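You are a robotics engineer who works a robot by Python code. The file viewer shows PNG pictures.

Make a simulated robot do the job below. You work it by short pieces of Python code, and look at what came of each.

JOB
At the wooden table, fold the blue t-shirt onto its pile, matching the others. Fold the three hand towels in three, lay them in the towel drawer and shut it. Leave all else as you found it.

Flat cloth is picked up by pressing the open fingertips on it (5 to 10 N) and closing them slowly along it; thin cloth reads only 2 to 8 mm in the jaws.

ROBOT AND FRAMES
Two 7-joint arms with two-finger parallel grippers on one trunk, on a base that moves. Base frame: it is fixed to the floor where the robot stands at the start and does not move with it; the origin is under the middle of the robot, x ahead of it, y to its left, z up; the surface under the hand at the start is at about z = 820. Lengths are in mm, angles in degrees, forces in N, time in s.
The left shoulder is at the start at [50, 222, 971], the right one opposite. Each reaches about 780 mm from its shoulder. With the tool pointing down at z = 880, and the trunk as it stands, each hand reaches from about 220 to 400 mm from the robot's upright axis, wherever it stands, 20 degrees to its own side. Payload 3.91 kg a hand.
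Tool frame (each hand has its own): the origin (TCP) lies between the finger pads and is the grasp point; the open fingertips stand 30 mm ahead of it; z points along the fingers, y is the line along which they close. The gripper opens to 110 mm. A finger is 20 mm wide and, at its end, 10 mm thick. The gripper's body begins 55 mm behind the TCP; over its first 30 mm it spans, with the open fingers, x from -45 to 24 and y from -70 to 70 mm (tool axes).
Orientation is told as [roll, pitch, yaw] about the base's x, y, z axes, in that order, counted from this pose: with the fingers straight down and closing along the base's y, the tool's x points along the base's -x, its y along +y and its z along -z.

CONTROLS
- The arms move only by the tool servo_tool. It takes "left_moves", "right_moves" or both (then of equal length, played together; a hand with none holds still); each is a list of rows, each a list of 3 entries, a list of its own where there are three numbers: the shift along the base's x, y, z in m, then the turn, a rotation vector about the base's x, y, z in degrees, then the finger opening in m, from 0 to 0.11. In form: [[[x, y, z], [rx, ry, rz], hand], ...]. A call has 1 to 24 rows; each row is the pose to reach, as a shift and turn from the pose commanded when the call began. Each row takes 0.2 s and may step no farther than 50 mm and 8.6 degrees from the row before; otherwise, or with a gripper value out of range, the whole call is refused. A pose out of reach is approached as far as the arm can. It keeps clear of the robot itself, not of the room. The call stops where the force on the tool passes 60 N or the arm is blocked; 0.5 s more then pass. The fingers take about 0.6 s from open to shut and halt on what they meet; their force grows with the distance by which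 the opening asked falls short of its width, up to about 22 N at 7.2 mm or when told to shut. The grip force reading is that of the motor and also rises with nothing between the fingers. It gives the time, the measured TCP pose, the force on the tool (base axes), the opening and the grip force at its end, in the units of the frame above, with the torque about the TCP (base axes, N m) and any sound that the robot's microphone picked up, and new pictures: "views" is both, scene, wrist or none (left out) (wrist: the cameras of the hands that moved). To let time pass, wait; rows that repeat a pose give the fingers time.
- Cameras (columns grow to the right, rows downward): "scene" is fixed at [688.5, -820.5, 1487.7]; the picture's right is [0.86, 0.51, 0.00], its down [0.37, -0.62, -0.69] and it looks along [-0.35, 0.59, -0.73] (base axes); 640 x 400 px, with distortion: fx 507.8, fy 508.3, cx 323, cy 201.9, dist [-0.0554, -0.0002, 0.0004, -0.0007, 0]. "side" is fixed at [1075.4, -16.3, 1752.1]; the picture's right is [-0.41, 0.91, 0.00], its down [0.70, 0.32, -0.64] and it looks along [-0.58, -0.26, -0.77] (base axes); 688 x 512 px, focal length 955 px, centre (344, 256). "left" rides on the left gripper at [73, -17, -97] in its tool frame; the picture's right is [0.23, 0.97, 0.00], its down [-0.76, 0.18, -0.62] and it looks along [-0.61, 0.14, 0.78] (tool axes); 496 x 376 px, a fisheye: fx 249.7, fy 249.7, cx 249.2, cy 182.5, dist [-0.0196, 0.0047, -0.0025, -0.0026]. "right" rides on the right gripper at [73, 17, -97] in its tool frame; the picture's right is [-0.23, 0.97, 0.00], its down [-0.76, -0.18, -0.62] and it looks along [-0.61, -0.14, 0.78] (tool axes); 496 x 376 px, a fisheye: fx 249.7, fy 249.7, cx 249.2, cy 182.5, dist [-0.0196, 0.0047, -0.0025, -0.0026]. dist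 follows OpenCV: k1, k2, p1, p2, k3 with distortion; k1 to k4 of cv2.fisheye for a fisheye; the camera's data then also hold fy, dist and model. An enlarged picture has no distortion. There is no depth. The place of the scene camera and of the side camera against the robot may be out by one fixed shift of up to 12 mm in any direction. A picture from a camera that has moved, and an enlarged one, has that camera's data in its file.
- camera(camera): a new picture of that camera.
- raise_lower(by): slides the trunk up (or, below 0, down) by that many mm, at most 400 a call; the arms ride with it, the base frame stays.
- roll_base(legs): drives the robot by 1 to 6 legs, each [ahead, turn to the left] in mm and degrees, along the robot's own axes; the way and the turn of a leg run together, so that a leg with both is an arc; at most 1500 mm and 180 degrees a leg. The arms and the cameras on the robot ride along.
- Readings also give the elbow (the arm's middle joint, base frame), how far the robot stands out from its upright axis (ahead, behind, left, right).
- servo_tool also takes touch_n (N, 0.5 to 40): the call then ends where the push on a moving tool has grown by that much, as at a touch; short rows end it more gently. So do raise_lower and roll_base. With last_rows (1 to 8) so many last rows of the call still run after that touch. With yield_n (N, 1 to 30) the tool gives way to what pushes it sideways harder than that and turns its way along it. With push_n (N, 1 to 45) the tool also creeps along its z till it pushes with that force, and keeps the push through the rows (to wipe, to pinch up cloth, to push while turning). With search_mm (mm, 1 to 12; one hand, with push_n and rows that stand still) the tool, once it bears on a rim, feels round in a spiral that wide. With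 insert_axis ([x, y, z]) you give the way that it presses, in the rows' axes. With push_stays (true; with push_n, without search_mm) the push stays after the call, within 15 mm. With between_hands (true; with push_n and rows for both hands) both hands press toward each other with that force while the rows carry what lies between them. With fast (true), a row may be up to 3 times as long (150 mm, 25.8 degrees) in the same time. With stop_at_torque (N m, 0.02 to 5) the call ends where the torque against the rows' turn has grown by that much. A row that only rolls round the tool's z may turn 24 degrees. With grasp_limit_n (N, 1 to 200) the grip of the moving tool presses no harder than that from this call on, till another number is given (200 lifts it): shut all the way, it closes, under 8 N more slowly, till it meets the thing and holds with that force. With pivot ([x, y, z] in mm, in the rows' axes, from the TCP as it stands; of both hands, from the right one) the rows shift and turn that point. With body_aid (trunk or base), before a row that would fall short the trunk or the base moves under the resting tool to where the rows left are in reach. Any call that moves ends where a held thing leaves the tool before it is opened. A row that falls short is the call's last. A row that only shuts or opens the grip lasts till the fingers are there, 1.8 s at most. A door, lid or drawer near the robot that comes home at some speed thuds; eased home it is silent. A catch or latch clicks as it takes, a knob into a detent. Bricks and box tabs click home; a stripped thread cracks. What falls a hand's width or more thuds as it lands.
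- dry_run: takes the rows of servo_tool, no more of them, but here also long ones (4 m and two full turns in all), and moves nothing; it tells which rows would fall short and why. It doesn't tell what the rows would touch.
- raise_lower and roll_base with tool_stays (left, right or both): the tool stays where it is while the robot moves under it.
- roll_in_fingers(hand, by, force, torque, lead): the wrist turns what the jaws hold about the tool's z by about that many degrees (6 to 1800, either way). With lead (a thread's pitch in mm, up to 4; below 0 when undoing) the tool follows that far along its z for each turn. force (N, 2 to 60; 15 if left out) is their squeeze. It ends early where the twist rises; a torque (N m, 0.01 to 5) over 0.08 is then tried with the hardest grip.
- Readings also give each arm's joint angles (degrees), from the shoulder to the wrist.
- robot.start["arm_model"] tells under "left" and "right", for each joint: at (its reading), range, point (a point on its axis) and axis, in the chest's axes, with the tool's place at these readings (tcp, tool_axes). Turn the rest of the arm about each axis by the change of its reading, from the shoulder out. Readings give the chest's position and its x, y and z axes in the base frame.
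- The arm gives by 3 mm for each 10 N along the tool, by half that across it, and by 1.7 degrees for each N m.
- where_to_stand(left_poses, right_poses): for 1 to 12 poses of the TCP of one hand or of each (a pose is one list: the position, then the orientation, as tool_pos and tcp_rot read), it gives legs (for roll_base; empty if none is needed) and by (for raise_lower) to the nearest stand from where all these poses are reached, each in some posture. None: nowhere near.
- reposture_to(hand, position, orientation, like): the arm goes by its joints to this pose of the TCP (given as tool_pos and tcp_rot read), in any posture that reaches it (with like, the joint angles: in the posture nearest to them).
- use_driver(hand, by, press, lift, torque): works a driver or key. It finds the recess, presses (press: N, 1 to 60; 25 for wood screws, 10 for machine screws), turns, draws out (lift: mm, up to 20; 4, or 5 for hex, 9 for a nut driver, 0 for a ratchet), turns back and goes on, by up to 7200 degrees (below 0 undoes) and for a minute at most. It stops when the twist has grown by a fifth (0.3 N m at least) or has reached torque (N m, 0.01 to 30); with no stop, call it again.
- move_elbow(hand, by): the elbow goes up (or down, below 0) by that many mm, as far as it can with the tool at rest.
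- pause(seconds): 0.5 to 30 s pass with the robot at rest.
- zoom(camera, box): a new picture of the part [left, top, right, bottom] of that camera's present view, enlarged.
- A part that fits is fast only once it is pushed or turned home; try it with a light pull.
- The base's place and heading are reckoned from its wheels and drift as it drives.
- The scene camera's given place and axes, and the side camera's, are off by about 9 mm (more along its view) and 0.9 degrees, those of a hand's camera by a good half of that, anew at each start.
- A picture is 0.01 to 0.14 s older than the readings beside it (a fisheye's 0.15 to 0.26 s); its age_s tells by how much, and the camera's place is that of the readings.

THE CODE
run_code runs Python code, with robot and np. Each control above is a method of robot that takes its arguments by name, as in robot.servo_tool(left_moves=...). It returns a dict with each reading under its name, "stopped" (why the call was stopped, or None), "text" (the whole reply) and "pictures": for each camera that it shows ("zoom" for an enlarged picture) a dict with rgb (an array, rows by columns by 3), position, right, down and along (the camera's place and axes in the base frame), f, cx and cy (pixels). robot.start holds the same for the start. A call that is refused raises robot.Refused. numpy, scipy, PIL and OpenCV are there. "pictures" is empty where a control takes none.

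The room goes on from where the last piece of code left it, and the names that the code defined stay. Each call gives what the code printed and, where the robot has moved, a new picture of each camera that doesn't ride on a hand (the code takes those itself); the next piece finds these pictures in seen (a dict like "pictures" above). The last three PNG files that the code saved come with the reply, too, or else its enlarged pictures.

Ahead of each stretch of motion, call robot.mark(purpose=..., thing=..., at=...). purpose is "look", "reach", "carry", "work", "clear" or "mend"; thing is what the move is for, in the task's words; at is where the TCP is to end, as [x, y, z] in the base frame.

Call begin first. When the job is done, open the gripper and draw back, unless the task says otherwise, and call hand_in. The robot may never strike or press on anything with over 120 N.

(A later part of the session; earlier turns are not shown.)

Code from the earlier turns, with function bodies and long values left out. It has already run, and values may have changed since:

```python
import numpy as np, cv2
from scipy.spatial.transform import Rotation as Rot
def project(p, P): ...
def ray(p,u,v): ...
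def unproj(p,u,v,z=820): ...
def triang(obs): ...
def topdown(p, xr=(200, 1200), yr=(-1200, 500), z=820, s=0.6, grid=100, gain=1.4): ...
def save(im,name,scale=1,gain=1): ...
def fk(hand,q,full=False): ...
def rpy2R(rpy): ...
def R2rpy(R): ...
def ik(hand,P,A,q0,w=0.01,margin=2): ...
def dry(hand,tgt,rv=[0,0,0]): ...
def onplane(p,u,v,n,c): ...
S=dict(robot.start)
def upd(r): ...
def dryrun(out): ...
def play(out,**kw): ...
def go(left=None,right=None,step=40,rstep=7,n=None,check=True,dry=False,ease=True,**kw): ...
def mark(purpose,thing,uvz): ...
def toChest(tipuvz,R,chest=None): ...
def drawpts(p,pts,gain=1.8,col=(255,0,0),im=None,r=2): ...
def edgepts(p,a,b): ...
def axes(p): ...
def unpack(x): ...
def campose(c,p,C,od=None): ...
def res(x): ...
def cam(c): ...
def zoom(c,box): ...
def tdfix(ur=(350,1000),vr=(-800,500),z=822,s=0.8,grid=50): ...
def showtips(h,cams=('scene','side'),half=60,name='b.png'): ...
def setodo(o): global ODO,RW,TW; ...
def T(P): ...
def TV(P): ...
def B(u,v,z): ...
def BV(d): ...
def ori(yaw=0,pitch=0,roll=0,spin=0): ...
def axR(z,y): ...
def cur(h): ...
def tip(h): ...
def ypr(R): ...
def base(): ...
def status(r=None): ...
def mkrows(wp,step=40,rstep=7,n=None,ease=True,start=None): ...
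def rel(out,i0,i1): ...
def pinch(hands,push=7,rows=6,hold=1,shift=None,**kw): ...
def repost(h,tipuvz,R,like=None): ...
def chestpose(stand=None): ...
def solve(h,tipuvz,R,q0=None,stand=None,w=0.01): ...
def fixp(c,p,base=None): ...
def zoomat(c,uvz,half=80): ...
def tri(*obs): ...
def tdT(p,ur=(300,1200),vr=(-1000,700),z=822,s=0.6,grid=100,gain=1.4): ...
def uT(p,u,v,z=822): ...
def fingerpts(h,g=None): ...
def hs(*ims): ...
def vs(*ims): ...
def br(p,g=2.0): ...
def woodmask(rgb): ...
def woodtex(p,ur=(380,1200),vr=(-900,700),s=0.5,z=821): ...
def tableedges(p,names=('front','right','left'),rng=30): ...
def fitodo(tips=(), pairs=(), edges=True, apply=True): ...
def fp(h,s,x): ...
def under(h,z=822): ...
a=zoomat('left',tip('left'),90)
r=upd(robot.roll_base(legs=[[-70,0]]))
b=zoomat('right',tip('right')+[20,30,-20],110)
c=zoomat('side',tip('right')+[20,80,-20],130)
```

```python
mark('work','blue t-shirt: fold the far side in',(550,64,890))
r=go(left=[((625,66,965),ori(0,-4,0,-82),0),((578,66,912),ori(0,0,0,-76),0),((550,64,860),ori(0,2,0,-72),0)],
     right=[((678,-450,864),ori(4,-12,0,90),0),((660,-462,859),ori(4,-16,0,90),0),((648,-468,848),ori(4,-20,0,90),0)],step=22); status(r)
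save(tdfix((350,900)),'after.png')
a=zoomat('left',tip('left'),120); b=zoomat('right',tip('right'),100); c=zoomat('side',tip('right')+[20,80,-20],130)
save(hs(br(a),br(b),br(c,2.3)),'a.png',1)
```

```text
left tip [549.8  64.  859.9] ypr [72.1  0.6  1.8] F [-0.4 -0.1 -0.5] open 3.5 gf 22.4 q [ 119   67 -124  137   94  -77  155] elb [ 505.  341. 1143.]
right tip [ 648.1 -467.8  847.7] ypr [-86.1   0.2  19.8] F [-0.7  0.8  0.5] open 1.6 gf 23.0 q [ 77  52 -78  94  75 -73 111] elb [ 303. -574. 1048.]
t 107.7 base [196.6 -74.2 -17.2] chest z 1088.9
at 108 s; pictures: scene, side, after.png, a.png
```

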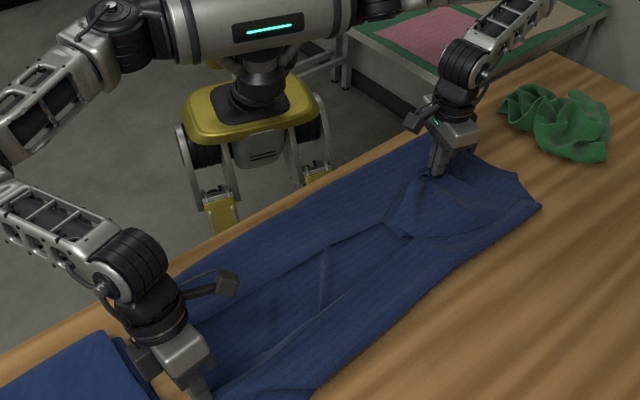

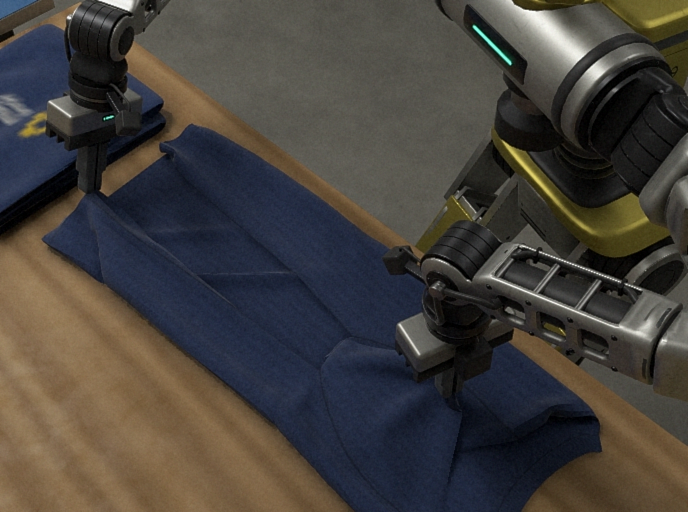

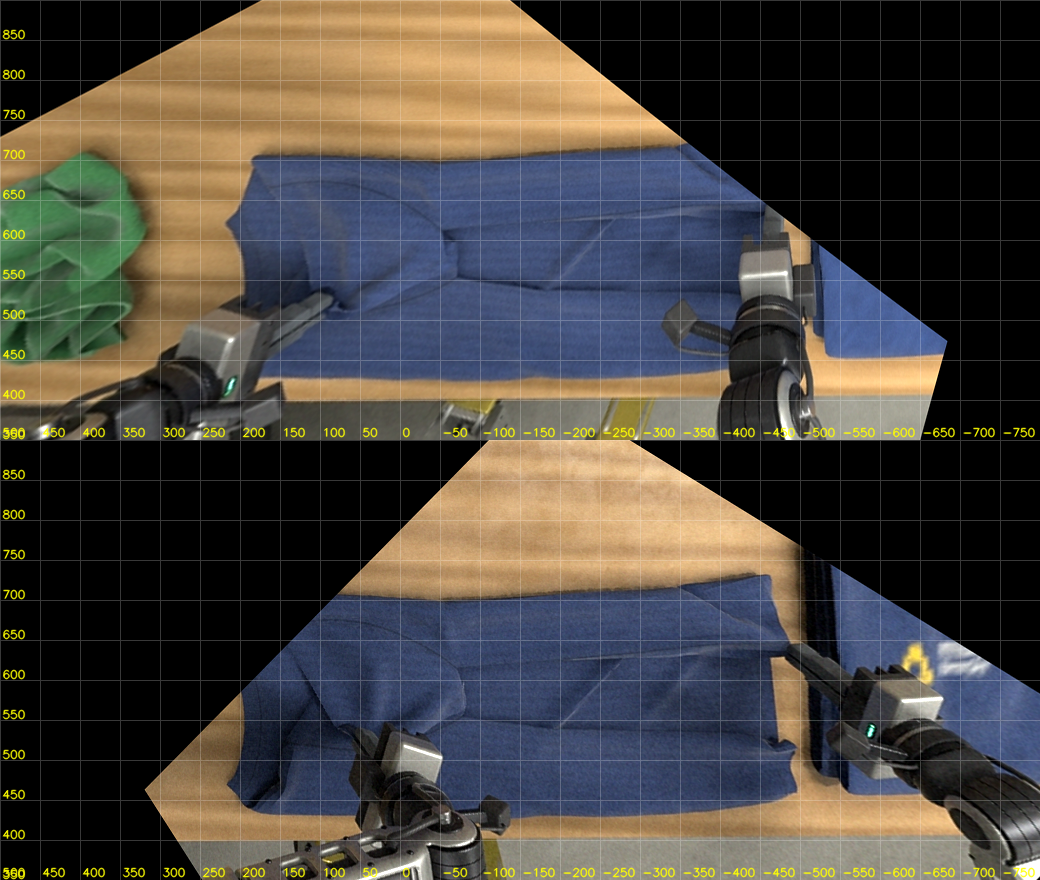

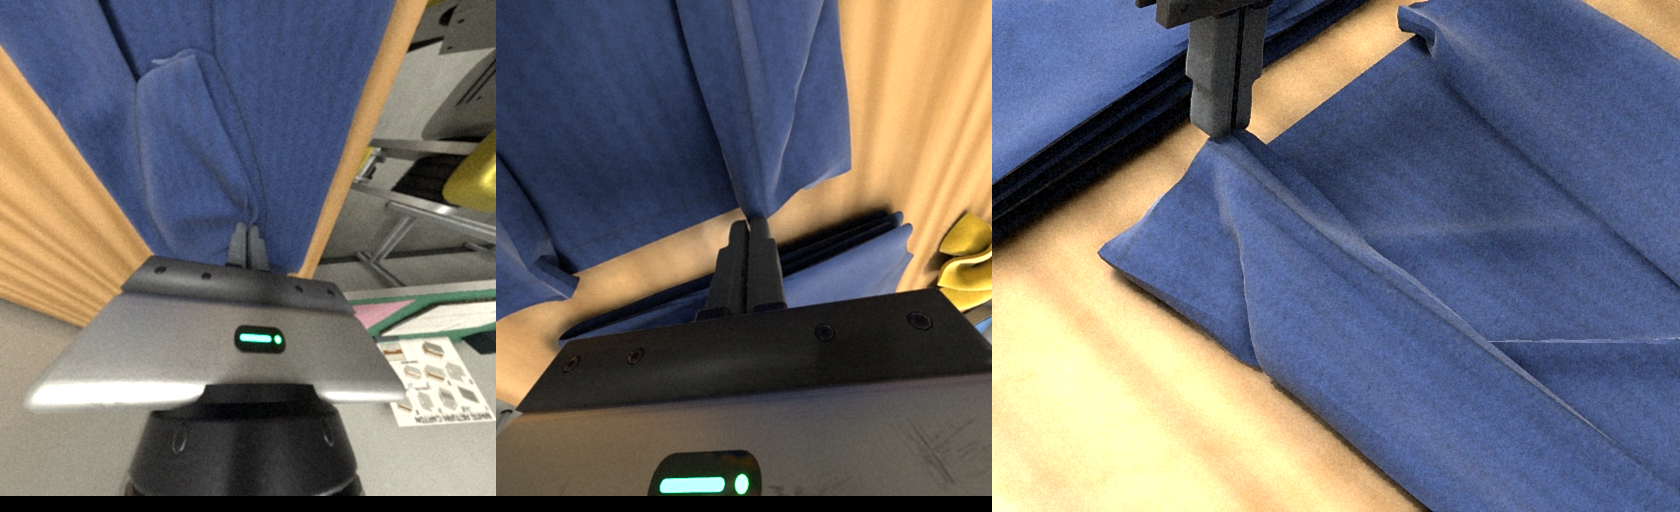

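```python
mark('work','blue t-shirt: lay the far flap down',(535,62,868))
r=go(left=[((535,62,838),ori(0,5,0,-72),0)],right=[((637,-463,833),None,0)],step=12); status(r)
mark('clear','blue t-shirt',(540,90,960))
r=go(left=[((529,62,837),None,18),((521,64,856),ori(0,7,0,-72),32),((545,90,930),ori(0,5,0,-50),46)],
     right=[((631,-463,833),None,18),((622,-460,852),None,32),((590,-430,930),ori(0,-8,0,65),46)],step=24); status(r)
save(tdfix((350,900)),'after.png')
b=zoomat('scene',(570,80,830),170); c=zoomat('side',(590,-400,830),150)
save(hs(br(b,2.3),br(c,2.3)),'a.png',1)
```

```text
left tip [535.4  62.1 837.9] ypr [72.   1.7  4.9] F [ 0.4 -1.  -0.6] open 3.5 gf 22.0 q [ 115   66 -125  137   93  -75  156] elb [ 511.  337. 1136.]
right tip [ 636.7 -462.6  832.9] ypr [-86.1   0.2  19.8] F [-0.2 -0.7  0.5] open 1.6 gf 21.9 q [ 75  53 -79  97  74 -72 113] elb [ 295. -577. 1043.]
t 109.1 base [196.6 -74.2 -17.2] chest z 1088.9
left tip [544.4  90.5 930.4] ypr [49.9  3.1  3.8] F [-2.1  0.6 -0.9] open 44.5 gf 0.0 q [ 126   74 -115  135  109  -92  126] elb [ 475.  365. 1141.]
right tip [ 589.9 -430.3  930.6] ypr [-65.   -3.7   7.4] F [-0.1 -0.5  0.5] open 44.5 gf 0.2 q [ 88  50 -77 102  87 -95  98] elb [ 314. -572. 1089.]
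t 111.2 base [196.6 -74.2 -17.2] chest z 1089.7
at 111 s; pictures: scene, side, after.png, a.png
```

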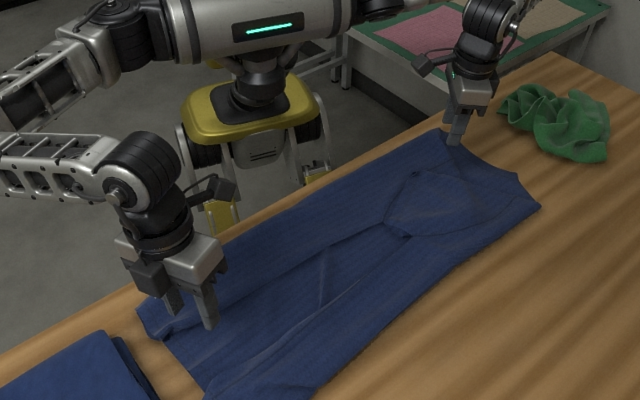

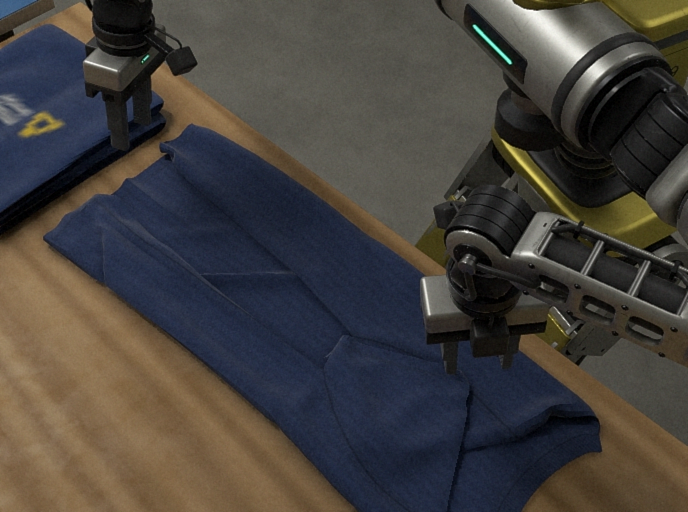

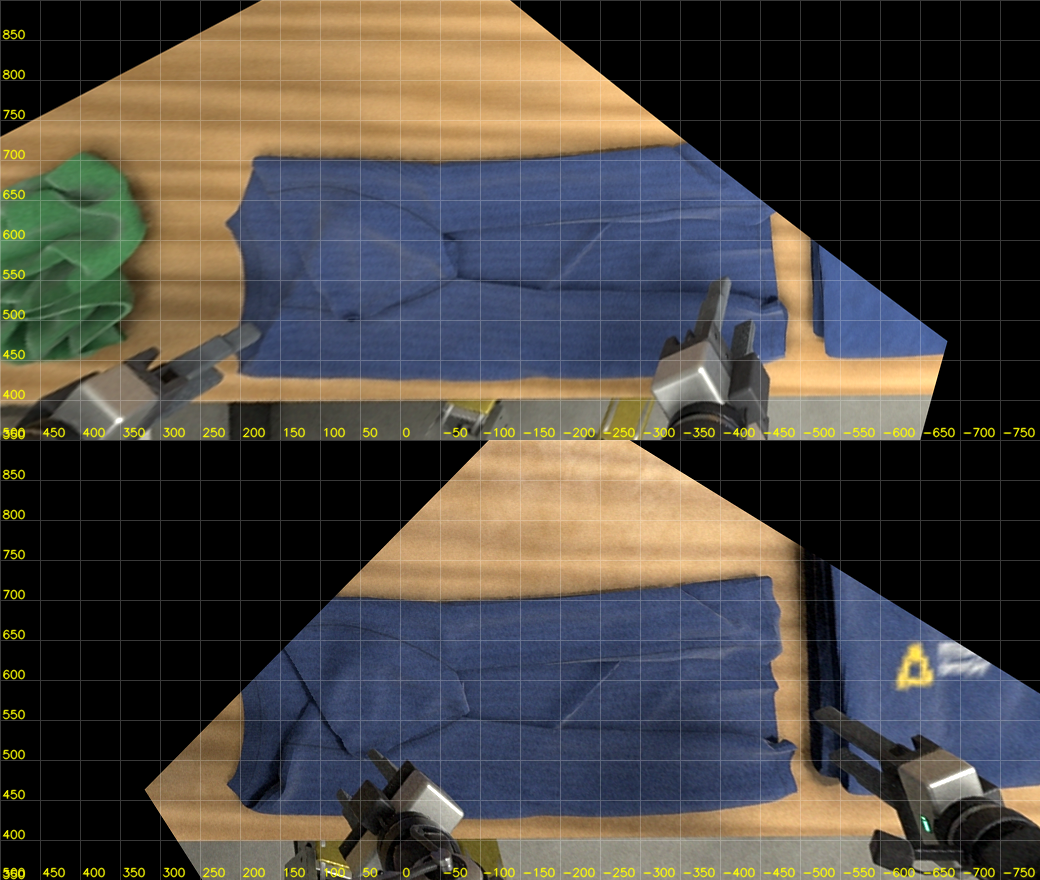

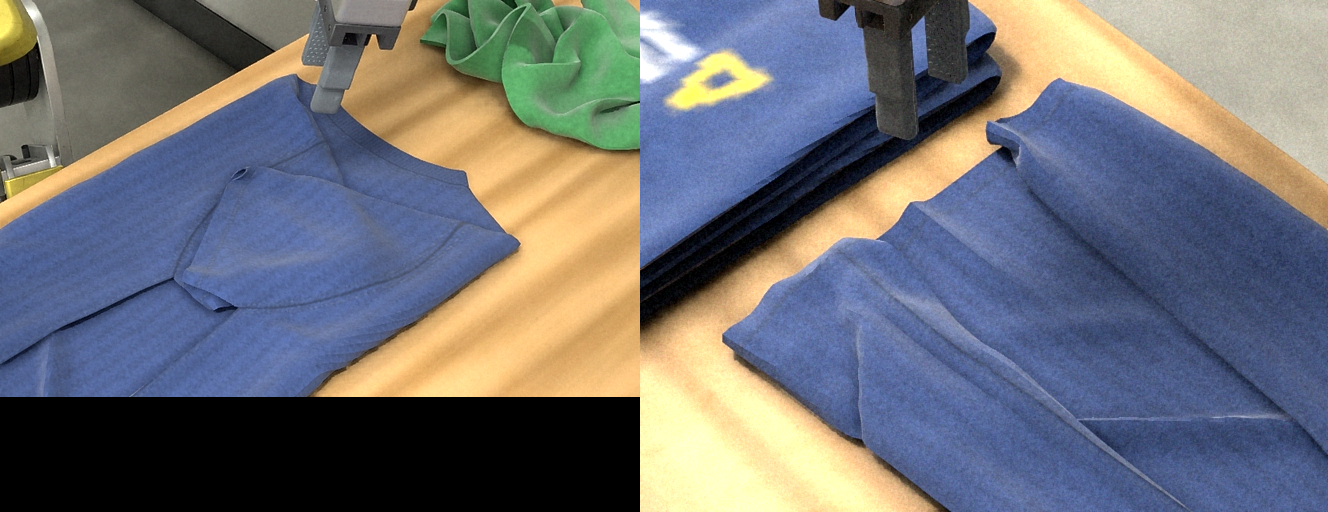

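```python
def asif(stand,P,R):
    # pose (P,R) seen from 'stand' (u,v,heading[,chest z]) -> the same pose relative to where the robot is now
    b=base(); dz=0 if len(stand)<4 else S['chest position'][2]-stand[3]
    Rz=Rot.from_euler('z',b[2]-stand[2],degrees=True).as_matrix()
    return Rz@(np.array(P,float)-[stand[0],stand[1],0])+[b[0],b[1],dz], Rz@R
def trystand(stand,left=None,right=None):
    wp={}
    for h,w in(('left',left),('right',right)):
        if w: wp[h]=[(*asif(stand,P,R),g) for P,R,g in w]
    return dryrun(mkrows(wp))
for st_ in [(100,45,0),(100,15,0),(110,-20,0),(120,-20,8),(110,20,-8),(130,-50,15)]:
    print(st_,trystand(st_,left=[((690,190,900),ori(0),50),((690,168,822),ori(0),50)],right=[((447,50,900),ori(0),50),((447,186,822),ori(0),50)]))
```

```text
(100, 45, 0) every row is in reach
(100, 15, 0) every row is in reach
(110, -20, 0) right hand would fall short: row 15 (row 15: joint 2 at its end (1 is at the shoulder); short by 5.0 mm and 0.0 degrees; no clear posture reaches the last pose from here; it does with the tool turned by [15.0, 2.0, 0.0] degrees about the base axes; with body_aid the robot looks for a place from which the rows are in reach)
(120, -20, 8) every row is in reach
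(110, 20, -8) right hand would fall short: row 14 (row 14: joint 2 at its end (1 is at the shoulder); short by 10.0 mm and 1.0 degrees; no clear posture reaches the last pose from here; it does with the tool turned by [13.0, -7.0, 0.0] degrees about the base axes; with body_aid the robot looks for a place from which the rows are in reach)
(130, -50, 15) every row is in reach
at 111 s; pictures: scene, side
```

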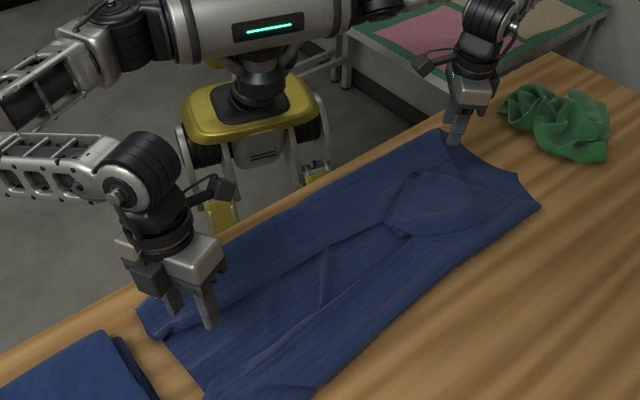

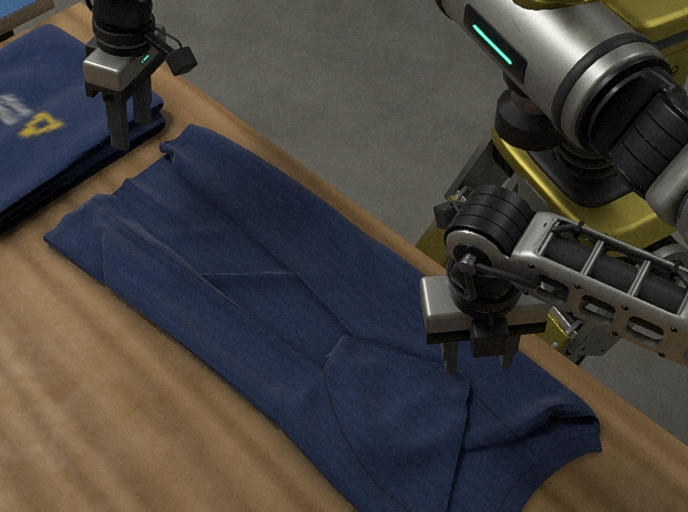

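```python
mark('reach','blue t-shirt, shoulder corners',(345,270,960))
r=upd(robot.roll_base(legs=[[-38,-30],[-50,56]])); status(r)
mark('reach','blue t-shirt, shoulder corners',(690,168,890))
r=go(left=[((520,262,935),ori(25,0),50),((675,195,915),ori(4,0),52),((690,168,862),ori(0,0,-1.5),52)],
     right=[((520,-60,935),ori(-25,0),50),((455,130,915),ori(-4,0),52),((447,180,862),ori(0,0,-1.5),52)],step=42,rstep=8); status(r)
zs=showtips('left',('scene',),70,'b.png')
a=zoomat('left',(690,175,824),80); b=zoomat('right',(447,186,824),80)
save(hs(drawpts(a,under('left'),1.7),drawpts(b,under('right'),1.7)),'a.png',1.3)
```

```text
left tip [366.5 252.8 930.2] ypr [74.6  3.2  3.7] F [-0.8 -0.2 -0.2] open 44.5 gf 0.1 q [ 126   74 -114  135  109  -92  126] elb [ 188.  474. 1141.]
right tip [ 625.  -201.8  929.9] ypr [-40.5  -3.6   7.4] F [-1.6 -0.2  0.3] open 44.5 gf 0.1 q [ 88  50 -77 102  87 -95  98] elb [ 433. -445. 1088.]
t 115.5 base [121.6 -40.8   7.4] chest z 1089.7
left tip [689.6 168.5 862. ] ypr [ 0.1  0.1 -1.6] F [-0.  -0.8 -1.5] open 50.7 gf 0.1 q [  96   15 -108   50  107  -82   25] elb [ 423.  280. 1116.]
right tip [446.7 181.  862. ] ypr [-0.  -0.2 -1.4] F [-0.7 -0.9  0.3] open 50.7 gf 0.0 q [ 86 -20 -88  69  86 -93  96] elb [ 456. -102. 1074.]
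t 118.8 base [121.6 -40.8   7.4] chest z 1089.6
at 119 s; pictures: scene, side, b.png, a.png
```

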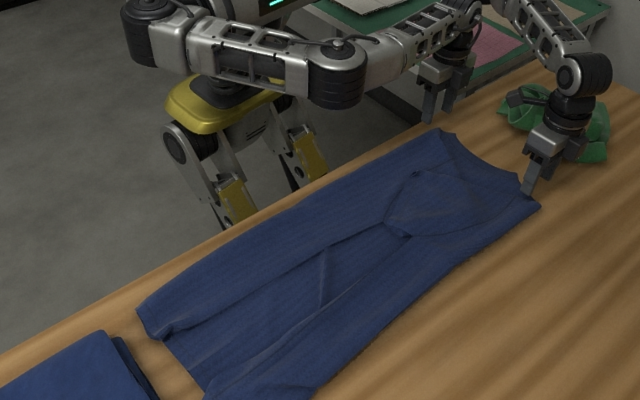

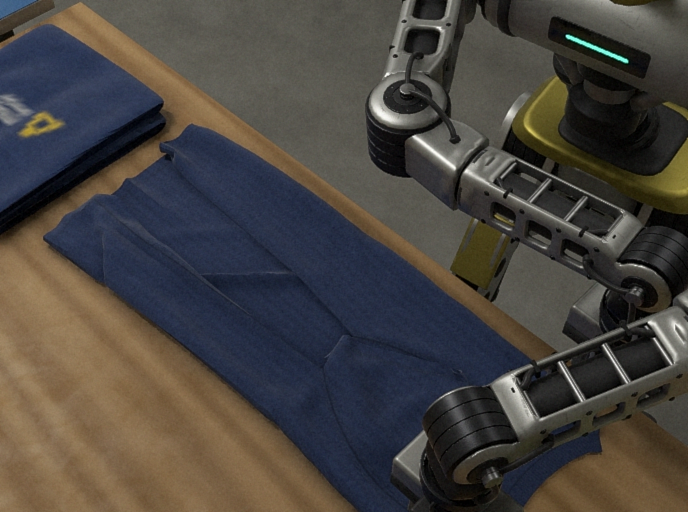

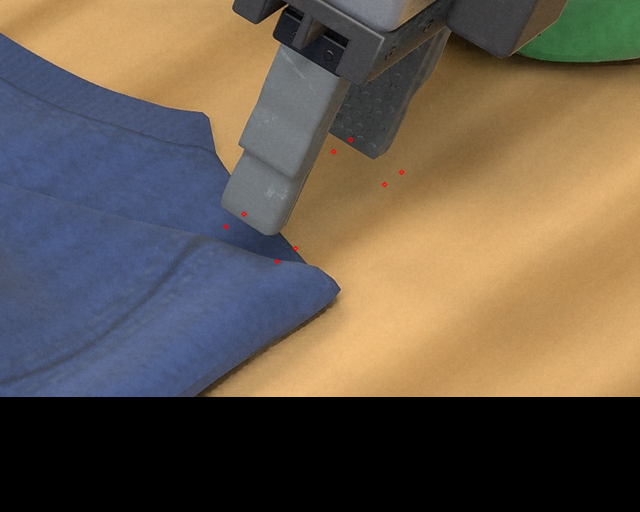

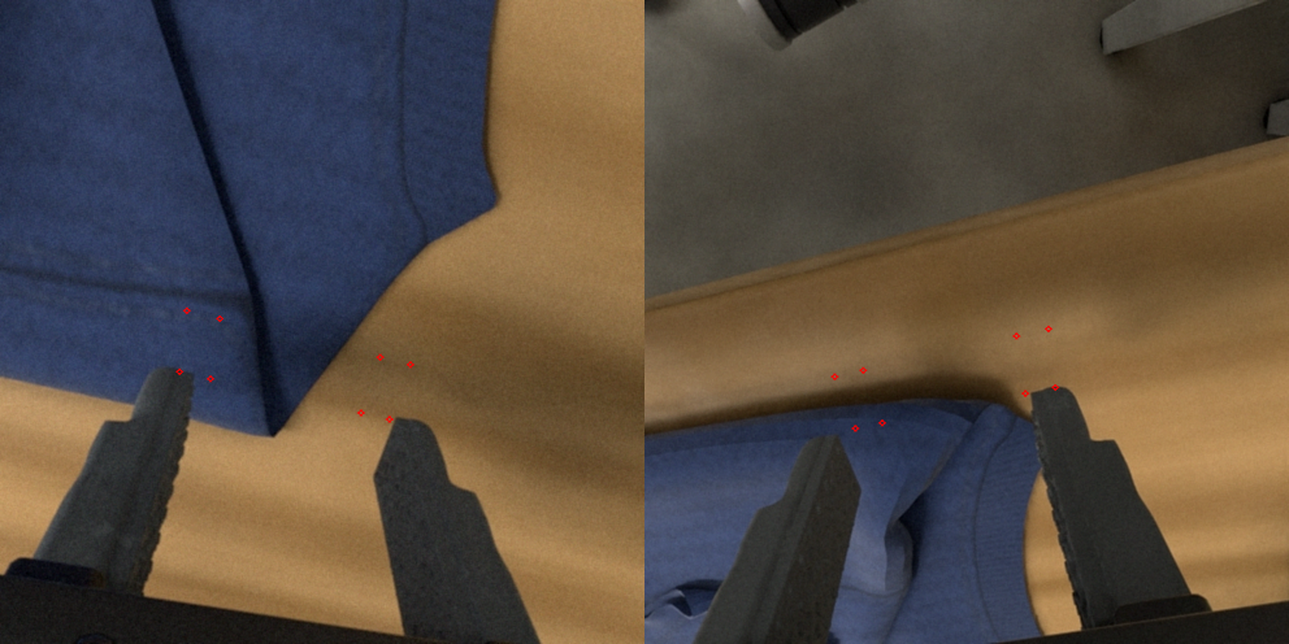

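```python
z=zs[0]
pairs=[(uT(a,275/1.3,435/1.3,824),uT(z,340,290,824)),(uT(a,497/1.3,205/1.3,824),uT(z,207,115,824))]; print(pairs)
x=fitodo(tips=[(z,fp('left',1,-10),375,159)],pairs=pairs); status()
a=zoomat('left',(690,175,824),80); b=zoomat('right',(447,186,824),80)
ta=tdT(a,(620,740),(110,240),825,4,10,1.7); tb=tdT(b,(390,510),(120,250),825,4,10,1.7)
save(hs(ta,tb),'a.png',1.2)
```

```text
[(array([713.7, 167.8, 824. ]), array([706.2, 179.9, 824. ])), (array([631.6, 209.8, 824. ]), array([624.2, 216.6, 824. ]))]
edges [] corr [-4.1 -1.2  1. ] rms 0.63
left tip [681.8 177.2 862. ] ypr [ 1.1  0.1 -1.6] F [-0.  -0.8 -1.5] open 50.7 gf 0.1 q [  96   15 -108   50  107  -82   25] elb [ 414.  284. 1116.]
right tip [438.7 185.4 862. ] ypr [ 1.  -0.2 -1.4] F [-0.7 -0.9  0.3] open 50.7 gf 0.0 q [ 86 -20 -88  69  86 -93  96] elb [ 453.  -97. 1074.]
t 118.8 base [117.5 -42.    8.4] chest z 1089.6
at 119 s; pictures: a.png
```

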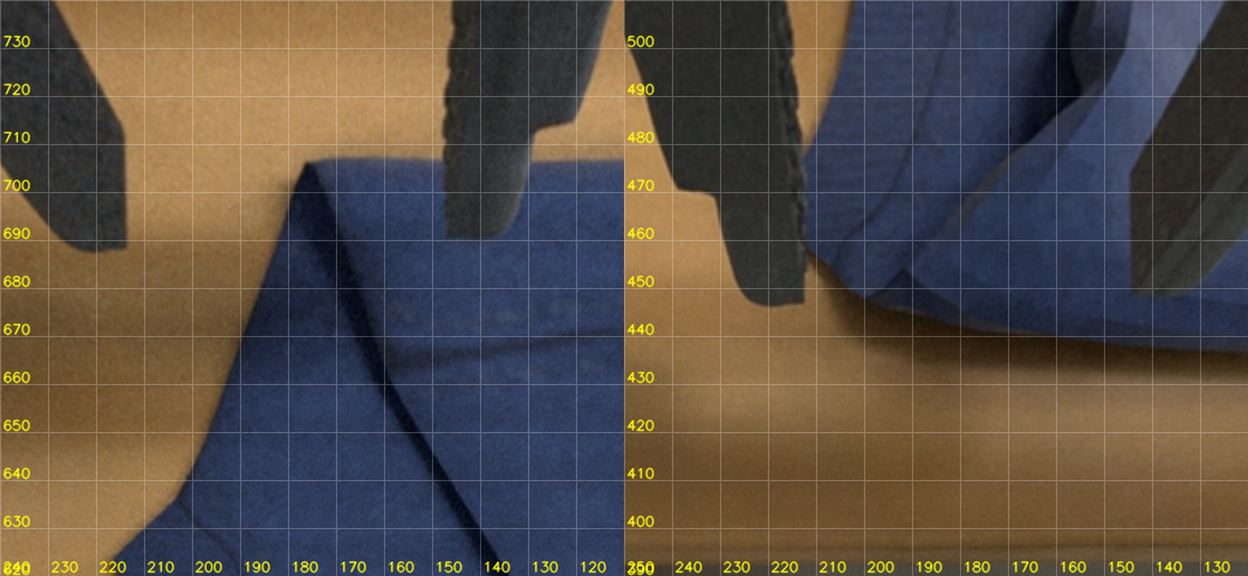

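```python
mark('work','blue t-shirt: pinch both shoulder corners',(692,144,852))
r=go(left=[((691,168,845),ori(0,0,-2),52),((692,167,829),None,52)],right=[((452,191,845),ori(0,0,-2),58),((455,192,829),None,58)],step=15); status(r)
a=zoomat('left',(690,175,824),70); b=zoomat('right',(455,186,824),70)
r=pinch(['left','right'],push=7,rows=8,hold=1,shift={'left':(0,-23,0),'right':(0,-26,0)}); status(r)
a2=zoomat('left',(690,160,824),70); b2=zoomat('right',(455,176,824),70)
save(vs(hs(br(a),br(b)),hs(br(a2),br(b2))),'a.png',1)
```

```text
left tip [692.2 166.7 829.3] ypr [ 0.1  0.2 -2. ] F [-1.3  0.4  0.7] open 50.7 gf 0.1 q [  96    8 -120   42  119  -75   20] elb [ 423.  254. 1113.]
right tip [455.7 191.4 829.3] ypr [ 0.2  0.2 -1.8] F [-2.6 -2.2  1. ] open 57.7 gf 0.0 q [ 83 -21 -91  62  84 -90  92] elb [ 447.  -90. 1058.]
t 120.5 base [117.5 -42.    8.4] chest z 1090.7
left tip [692.3 144.7 824.5] ypr [ 0.3 -0.5 -1.8] F [-1.9  1.   5.1] open 7.8 gf 5.8 q [  96    6 -120   43  117  -74   23] elb [ 426.  243. 1110.]
right tip [455.1 165.8 824.7] ypr [ 0.2  0.2 -2.1] F [0.2 0.6 6. ] open 2.3 gf 21.7 q [ 82 -16 -91  70  83 -91  95] elb [ 461. -114. 1053.]
t 123.2 base [117.5 -42.    8.4] chest z 1090.6
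at 124 s; pictures: scene, side, a.png
```

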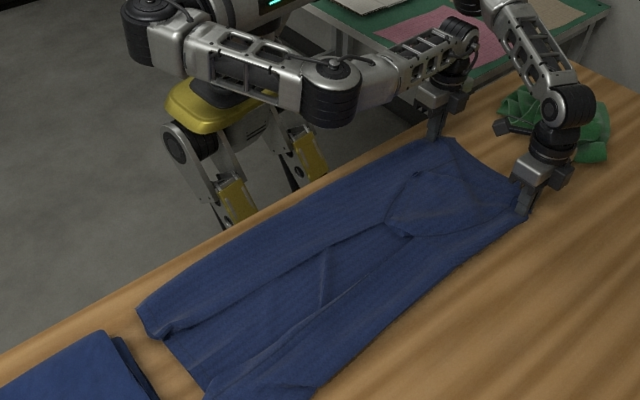

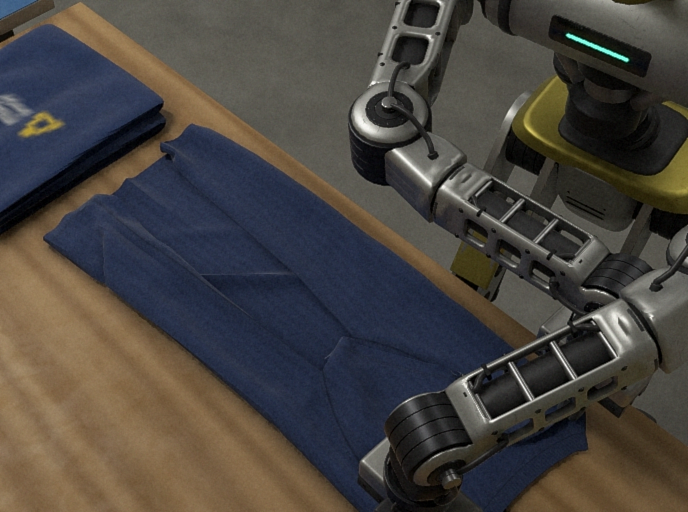

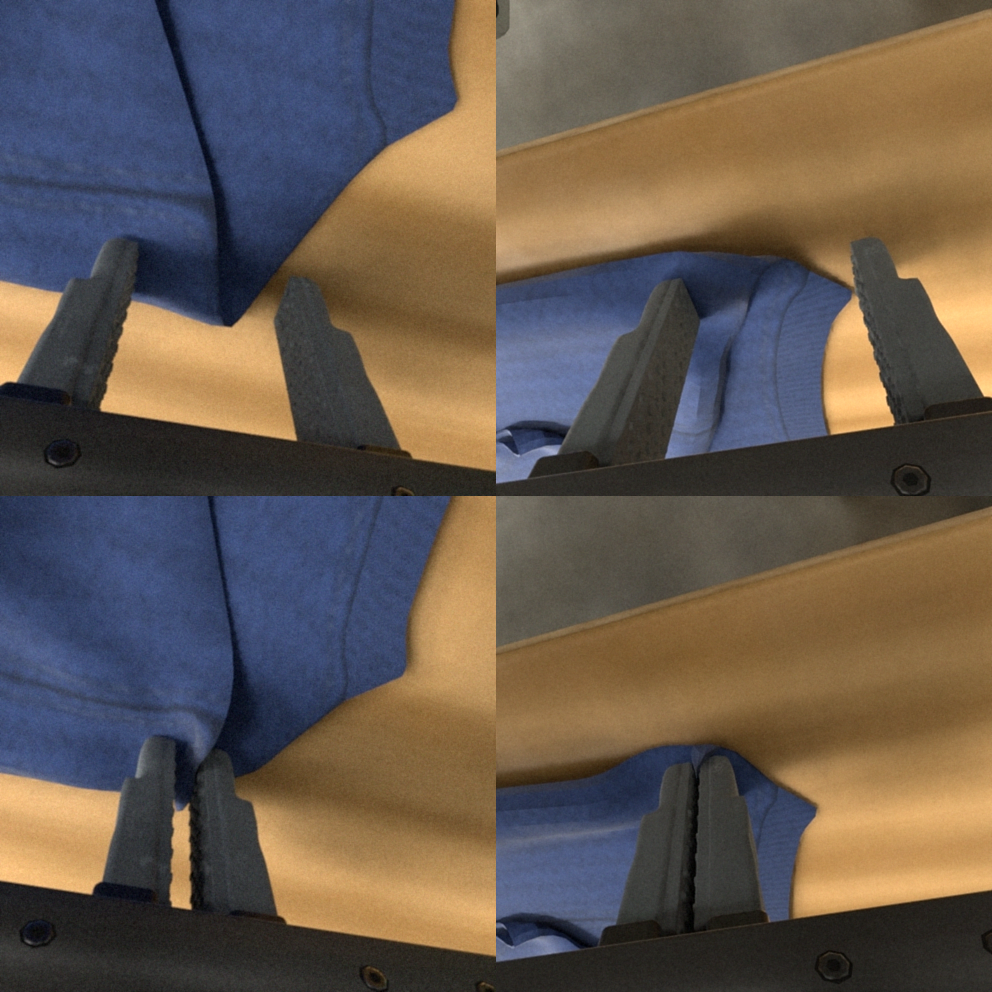

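```python
mark('work','blue t-shirt: fold it in half',(693,120,915))
r=go(left=[((692,142,845),None,0),((693,124,886),ori(0,-4,0),0)],right=[((455,163,845),None,0),((455,145,886),ori(0,0,8),0)],step=20); status(r)
a=zoomat('scene',(570,130,860),150); b=zoomat('right',tip('right'),80); c=zoomat('left',tip('left'),80)
save(hs(br(a),br(c),br(b)),'a.png',1)
L1=[((696,66,980),ori(0,-14,-4),0),((700,-12,1045),ori(0,-24,-12),0),((703,-100,1075),ori(0,-32,-20),0),((706,-185,1075),ori(0,-36,-26),0)]
R1=[((458,85,980),ori(0,0,20),0),((462,3,1045),ori(0,0,30),0),((465,-90,1075),ori(0,0,35),0),((468,-180,1075),ori(0,0,35),0)]
out=go(left=L1,right=R1,step=30,dry=True)
for st_ in [(185,-85,-50),(175,-75,-48)]:
  print(trystand(st_,left=[L1[-1],((710,-280,1040),ori(0,-20,-10),0),((714,-370,960),ori(0,-8,0),0),((716,-425,850),ori(0,0,5),0)],
   right=[R1[-1],((472,-285,1040),ori(0,0,32),0),((475,-380,960),ori(0,0,25),0),((478,-440,850),ori(0,0,20),0)]))
```

```text
left tip [692.6 123.  883. ] ypr [-0.2 -3.5 -0.2] F [-1.5 -1.9 -0.6] open 4.3 gf 22.4 q [ 103    7 -118   50  115  -76   29] elb [ 421.  245. 1147.]
right tip [455.2 144.3 884. ] ypr [-0.3  0.1  7.9] F [ 0.1 -0.4  1.2] open 2.3 gf 22.3 q [ 85  -4 -83  88  84 -89 100] elb [ 486. -171. 1068.]
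t 125.2 base [117.5 -42.    8.4] chest z 1090.6
15 rows: every row is in reach
every row is in reach
left hand would fall short: row 24 (row 24: joint 4 at its end (1 is at the shoulder); short by 7.0 mm and 1.0 degrees; no clear posture reaches the last pose from here; it does with the base 100.0 mm ahead and 0.0 to the left; it does with the tool turned by [-2.0, -15.0, -1.0] degrees about the base axes; with body_aid the robot looks for a place from which the rows are in reach)
at 125 s; pictures: scene, side, a.png
```

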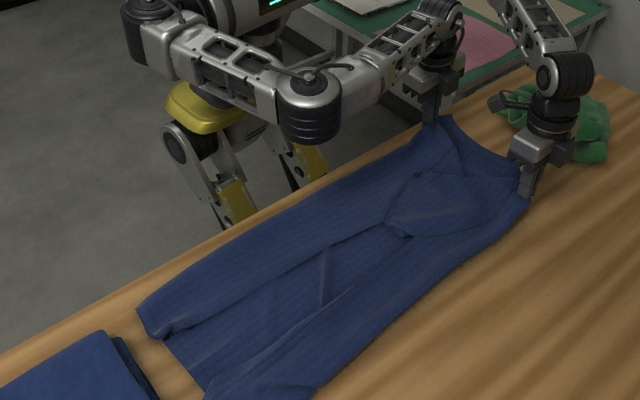

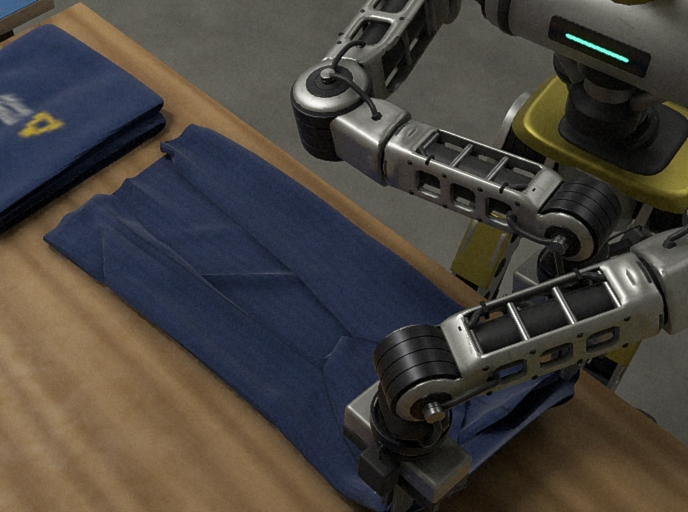

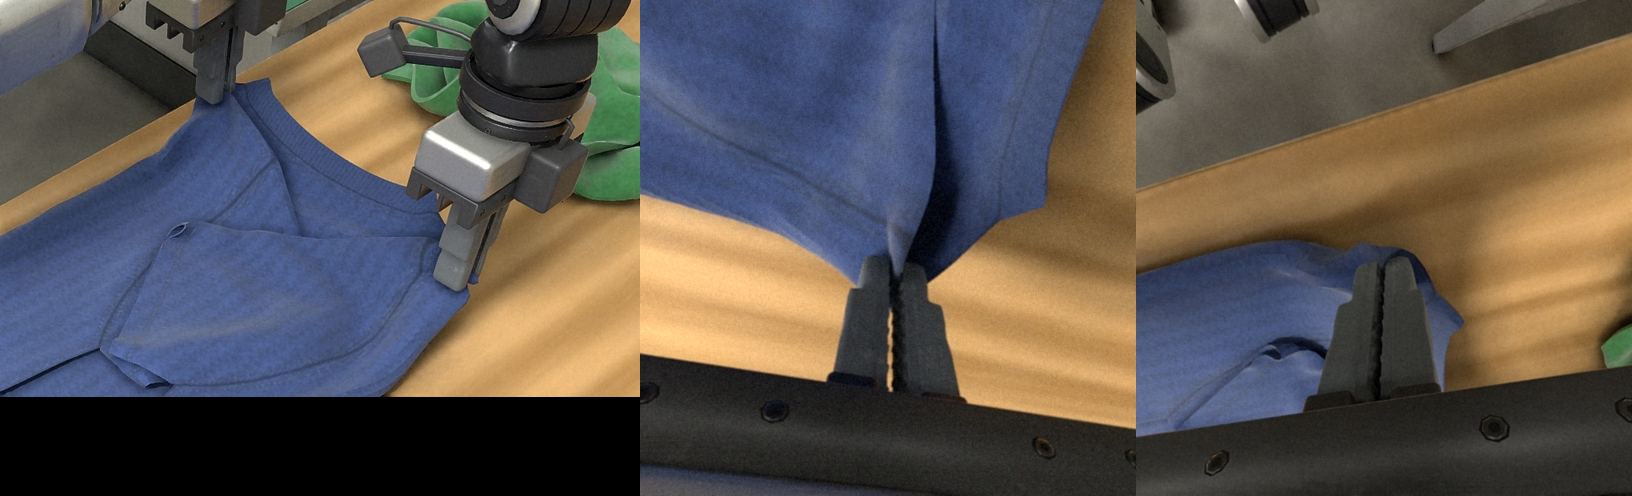

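```python
mark('work','blue t-shirt: fold it in half',(690,-173,1097))
r=play(out); status(r)
if not r.get('stopped'):
    r=upd(robot.roll_base(legs=[[12,-22],[74,-37]],tool_stays='both')); status(r)
save(tdfix((350,900)),'after.png')
```

```text
left tip [ 706.  -185.3 1074. ] ypr [ -0.2 -36.3 -25.9] F [-1.5 -1.6  0.6] open 3.9 gf 22.4 q [ 118  -15 -106   49  114  -49   47] elb [ 399.  127. 1215.]
right tip [ 468.1 -179.8 1074.8] ypr [-0.   0.  34.9] F [ 0.1 -0.7 -0.9] open 2.3 gf 22.1 q [ 77  68 -37 122 123 -94  72] elb [ 363. -507. 1077.]
t 128.9 base [117.5 -42.    8.4] chest z 1089.1
left tip [ 706.4 -180.8 1074.4] ypr [  0.3 -35.8 -25.9] F [-2.4  1.9 -0.2] open 3.9 gf 22.4 q [ 170   79 -139  134   82  -82   92] elb [ 631.  189. 1157.]
right tip [ 468.5 -178.  1074.7] ypr [ 0.6 -0.1 35.2] F [-0.6  1.1 -0.3] open 2.3 gf 21.8 q [ 90  -6 -58  88 114 -96  52] elb [ 279. -460. 1102.]
t 138.4 base [191.  -78.1 -49.5] chest z 1090.1
at 139 s; pictures: scene, side, after.png
```

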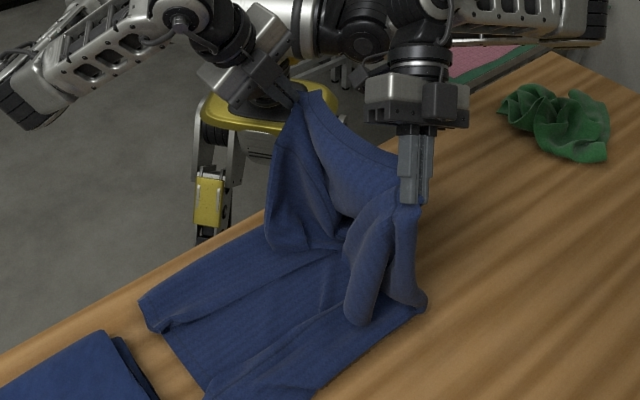

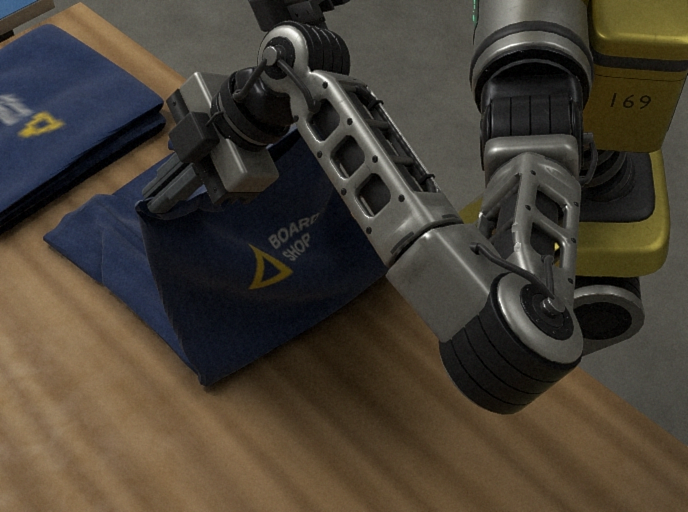

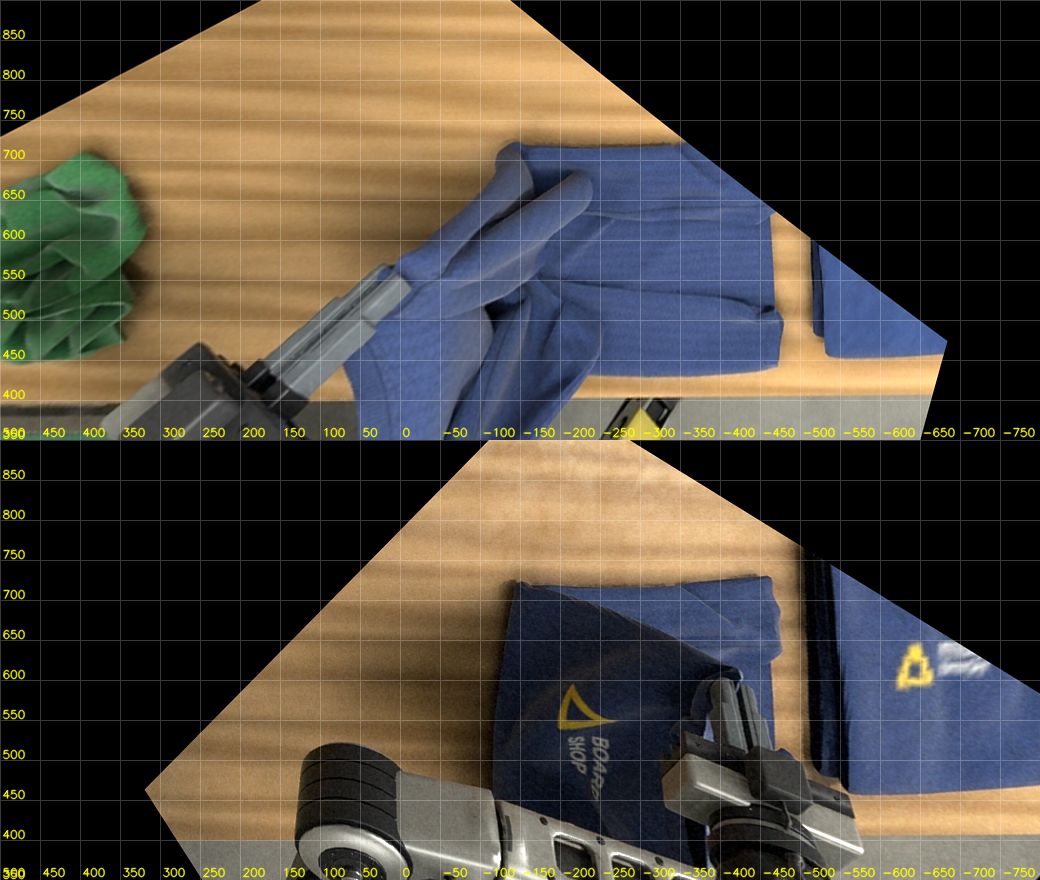

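```python
a=zoomat('scene',(590,-190,950),190); zs=showtips('left',('scene','side'),60,'b.png')
save(hs(br(a,2.4),br(cam('left'),1.8),br(cam('right'),1.8)),'a.png',1)
```

```text
at 139 s; pictures: b.png, a.png
```

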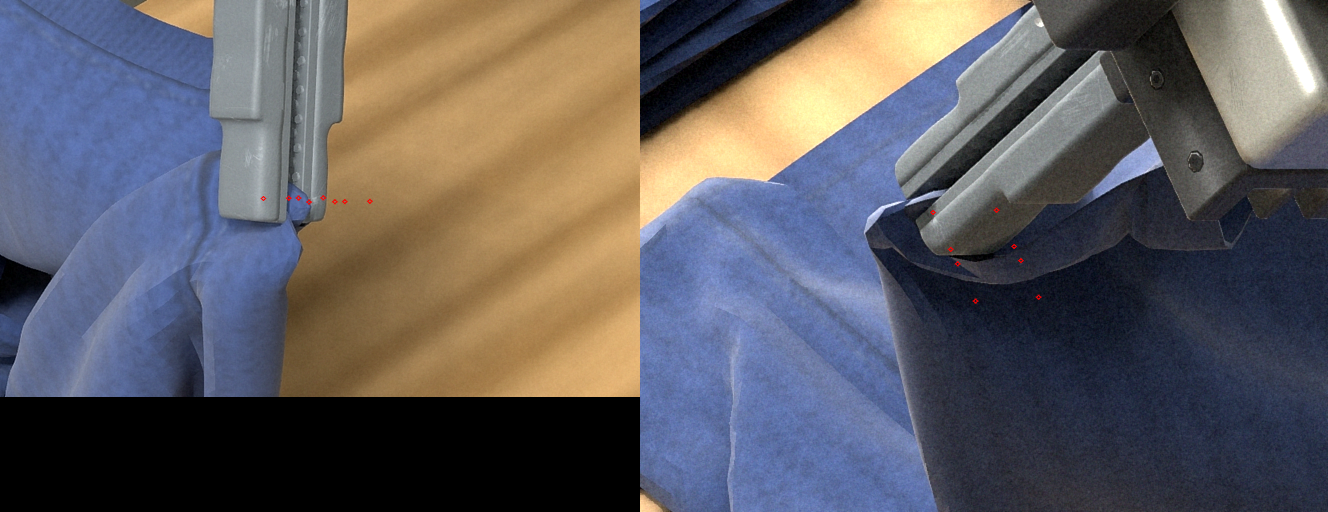

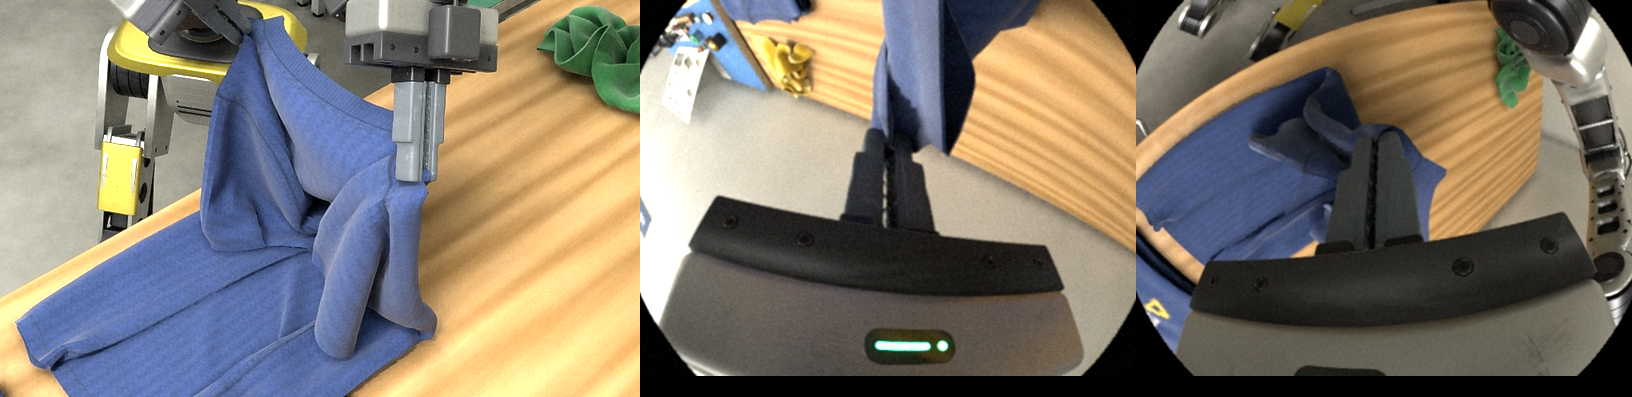

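```python
F=fingerpts('left')
for i,q in enumerate(F): print(i,[np.round(project(z,q)[:2]) for z in zs])
x=fitodo(tips=[(zs[1],F[3],893-640,166),(zs[1],F[7],933-640,256),(zs[0],F[2],221,217)]); status()
zs=showtips('left',('scene','side'),60,'b.png')
L2=[((712,-275,1010),ori(0,-24,-12),0),((716,-355,935),ori(0,-12,-2),0),((717,-408,868),ori(0,-5,4),0)]
R2=[((470,-282,1010),ori(0,0,35),0),((473,-368,935),ori(0,0,33),0),((476,-425,868),ori(0,0,30),0)]
out=go(left=L2,right=R2,step=28,dry=True)
```

```text
0 [array([334., 201.]), array([310., 249.])]
1 [array([288., 198.]), array([374., 246.])]
2 [array([263., 198.]), array([356., 210.])]
3 [array([309., 202.]), array([293., 212.])]
4 [array([344., 201.]), array([317., 263.])]
5 [array([298., 198.]), array([380., 260.])]
6 [array([323., 197.]), array([398., 297.])]
7 [array([369., 201.]), array([335., 301.])]
edges [] corr [ 1.  -4.5 -1.4] rms 0.38
left tip [ 704.8 -197.7 1074.4] ypr [ -1.1 -35.8 -25.9] F [-2.4  1.9 -0.2] open 3.9 gf 22.4 q [ 170   79 -139  134   82  -82   92] elb [ 638.  174. 1157.]
right tip [ 467.  -189.2 1074.7] ypr [-0.8 -0.1 35.2] F [-0.6  1.2 -0.3] open 2.3 gf 21.8 q [ 90  -6 -58  88 114 -96  52] elb [ 270. -466. 1102.]
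t 138.4 base [192.  -82.6 -50.9] chest z 1090.1
13 rows: every row is in reach
at 139 s; pictures: scene, side, b.png
```

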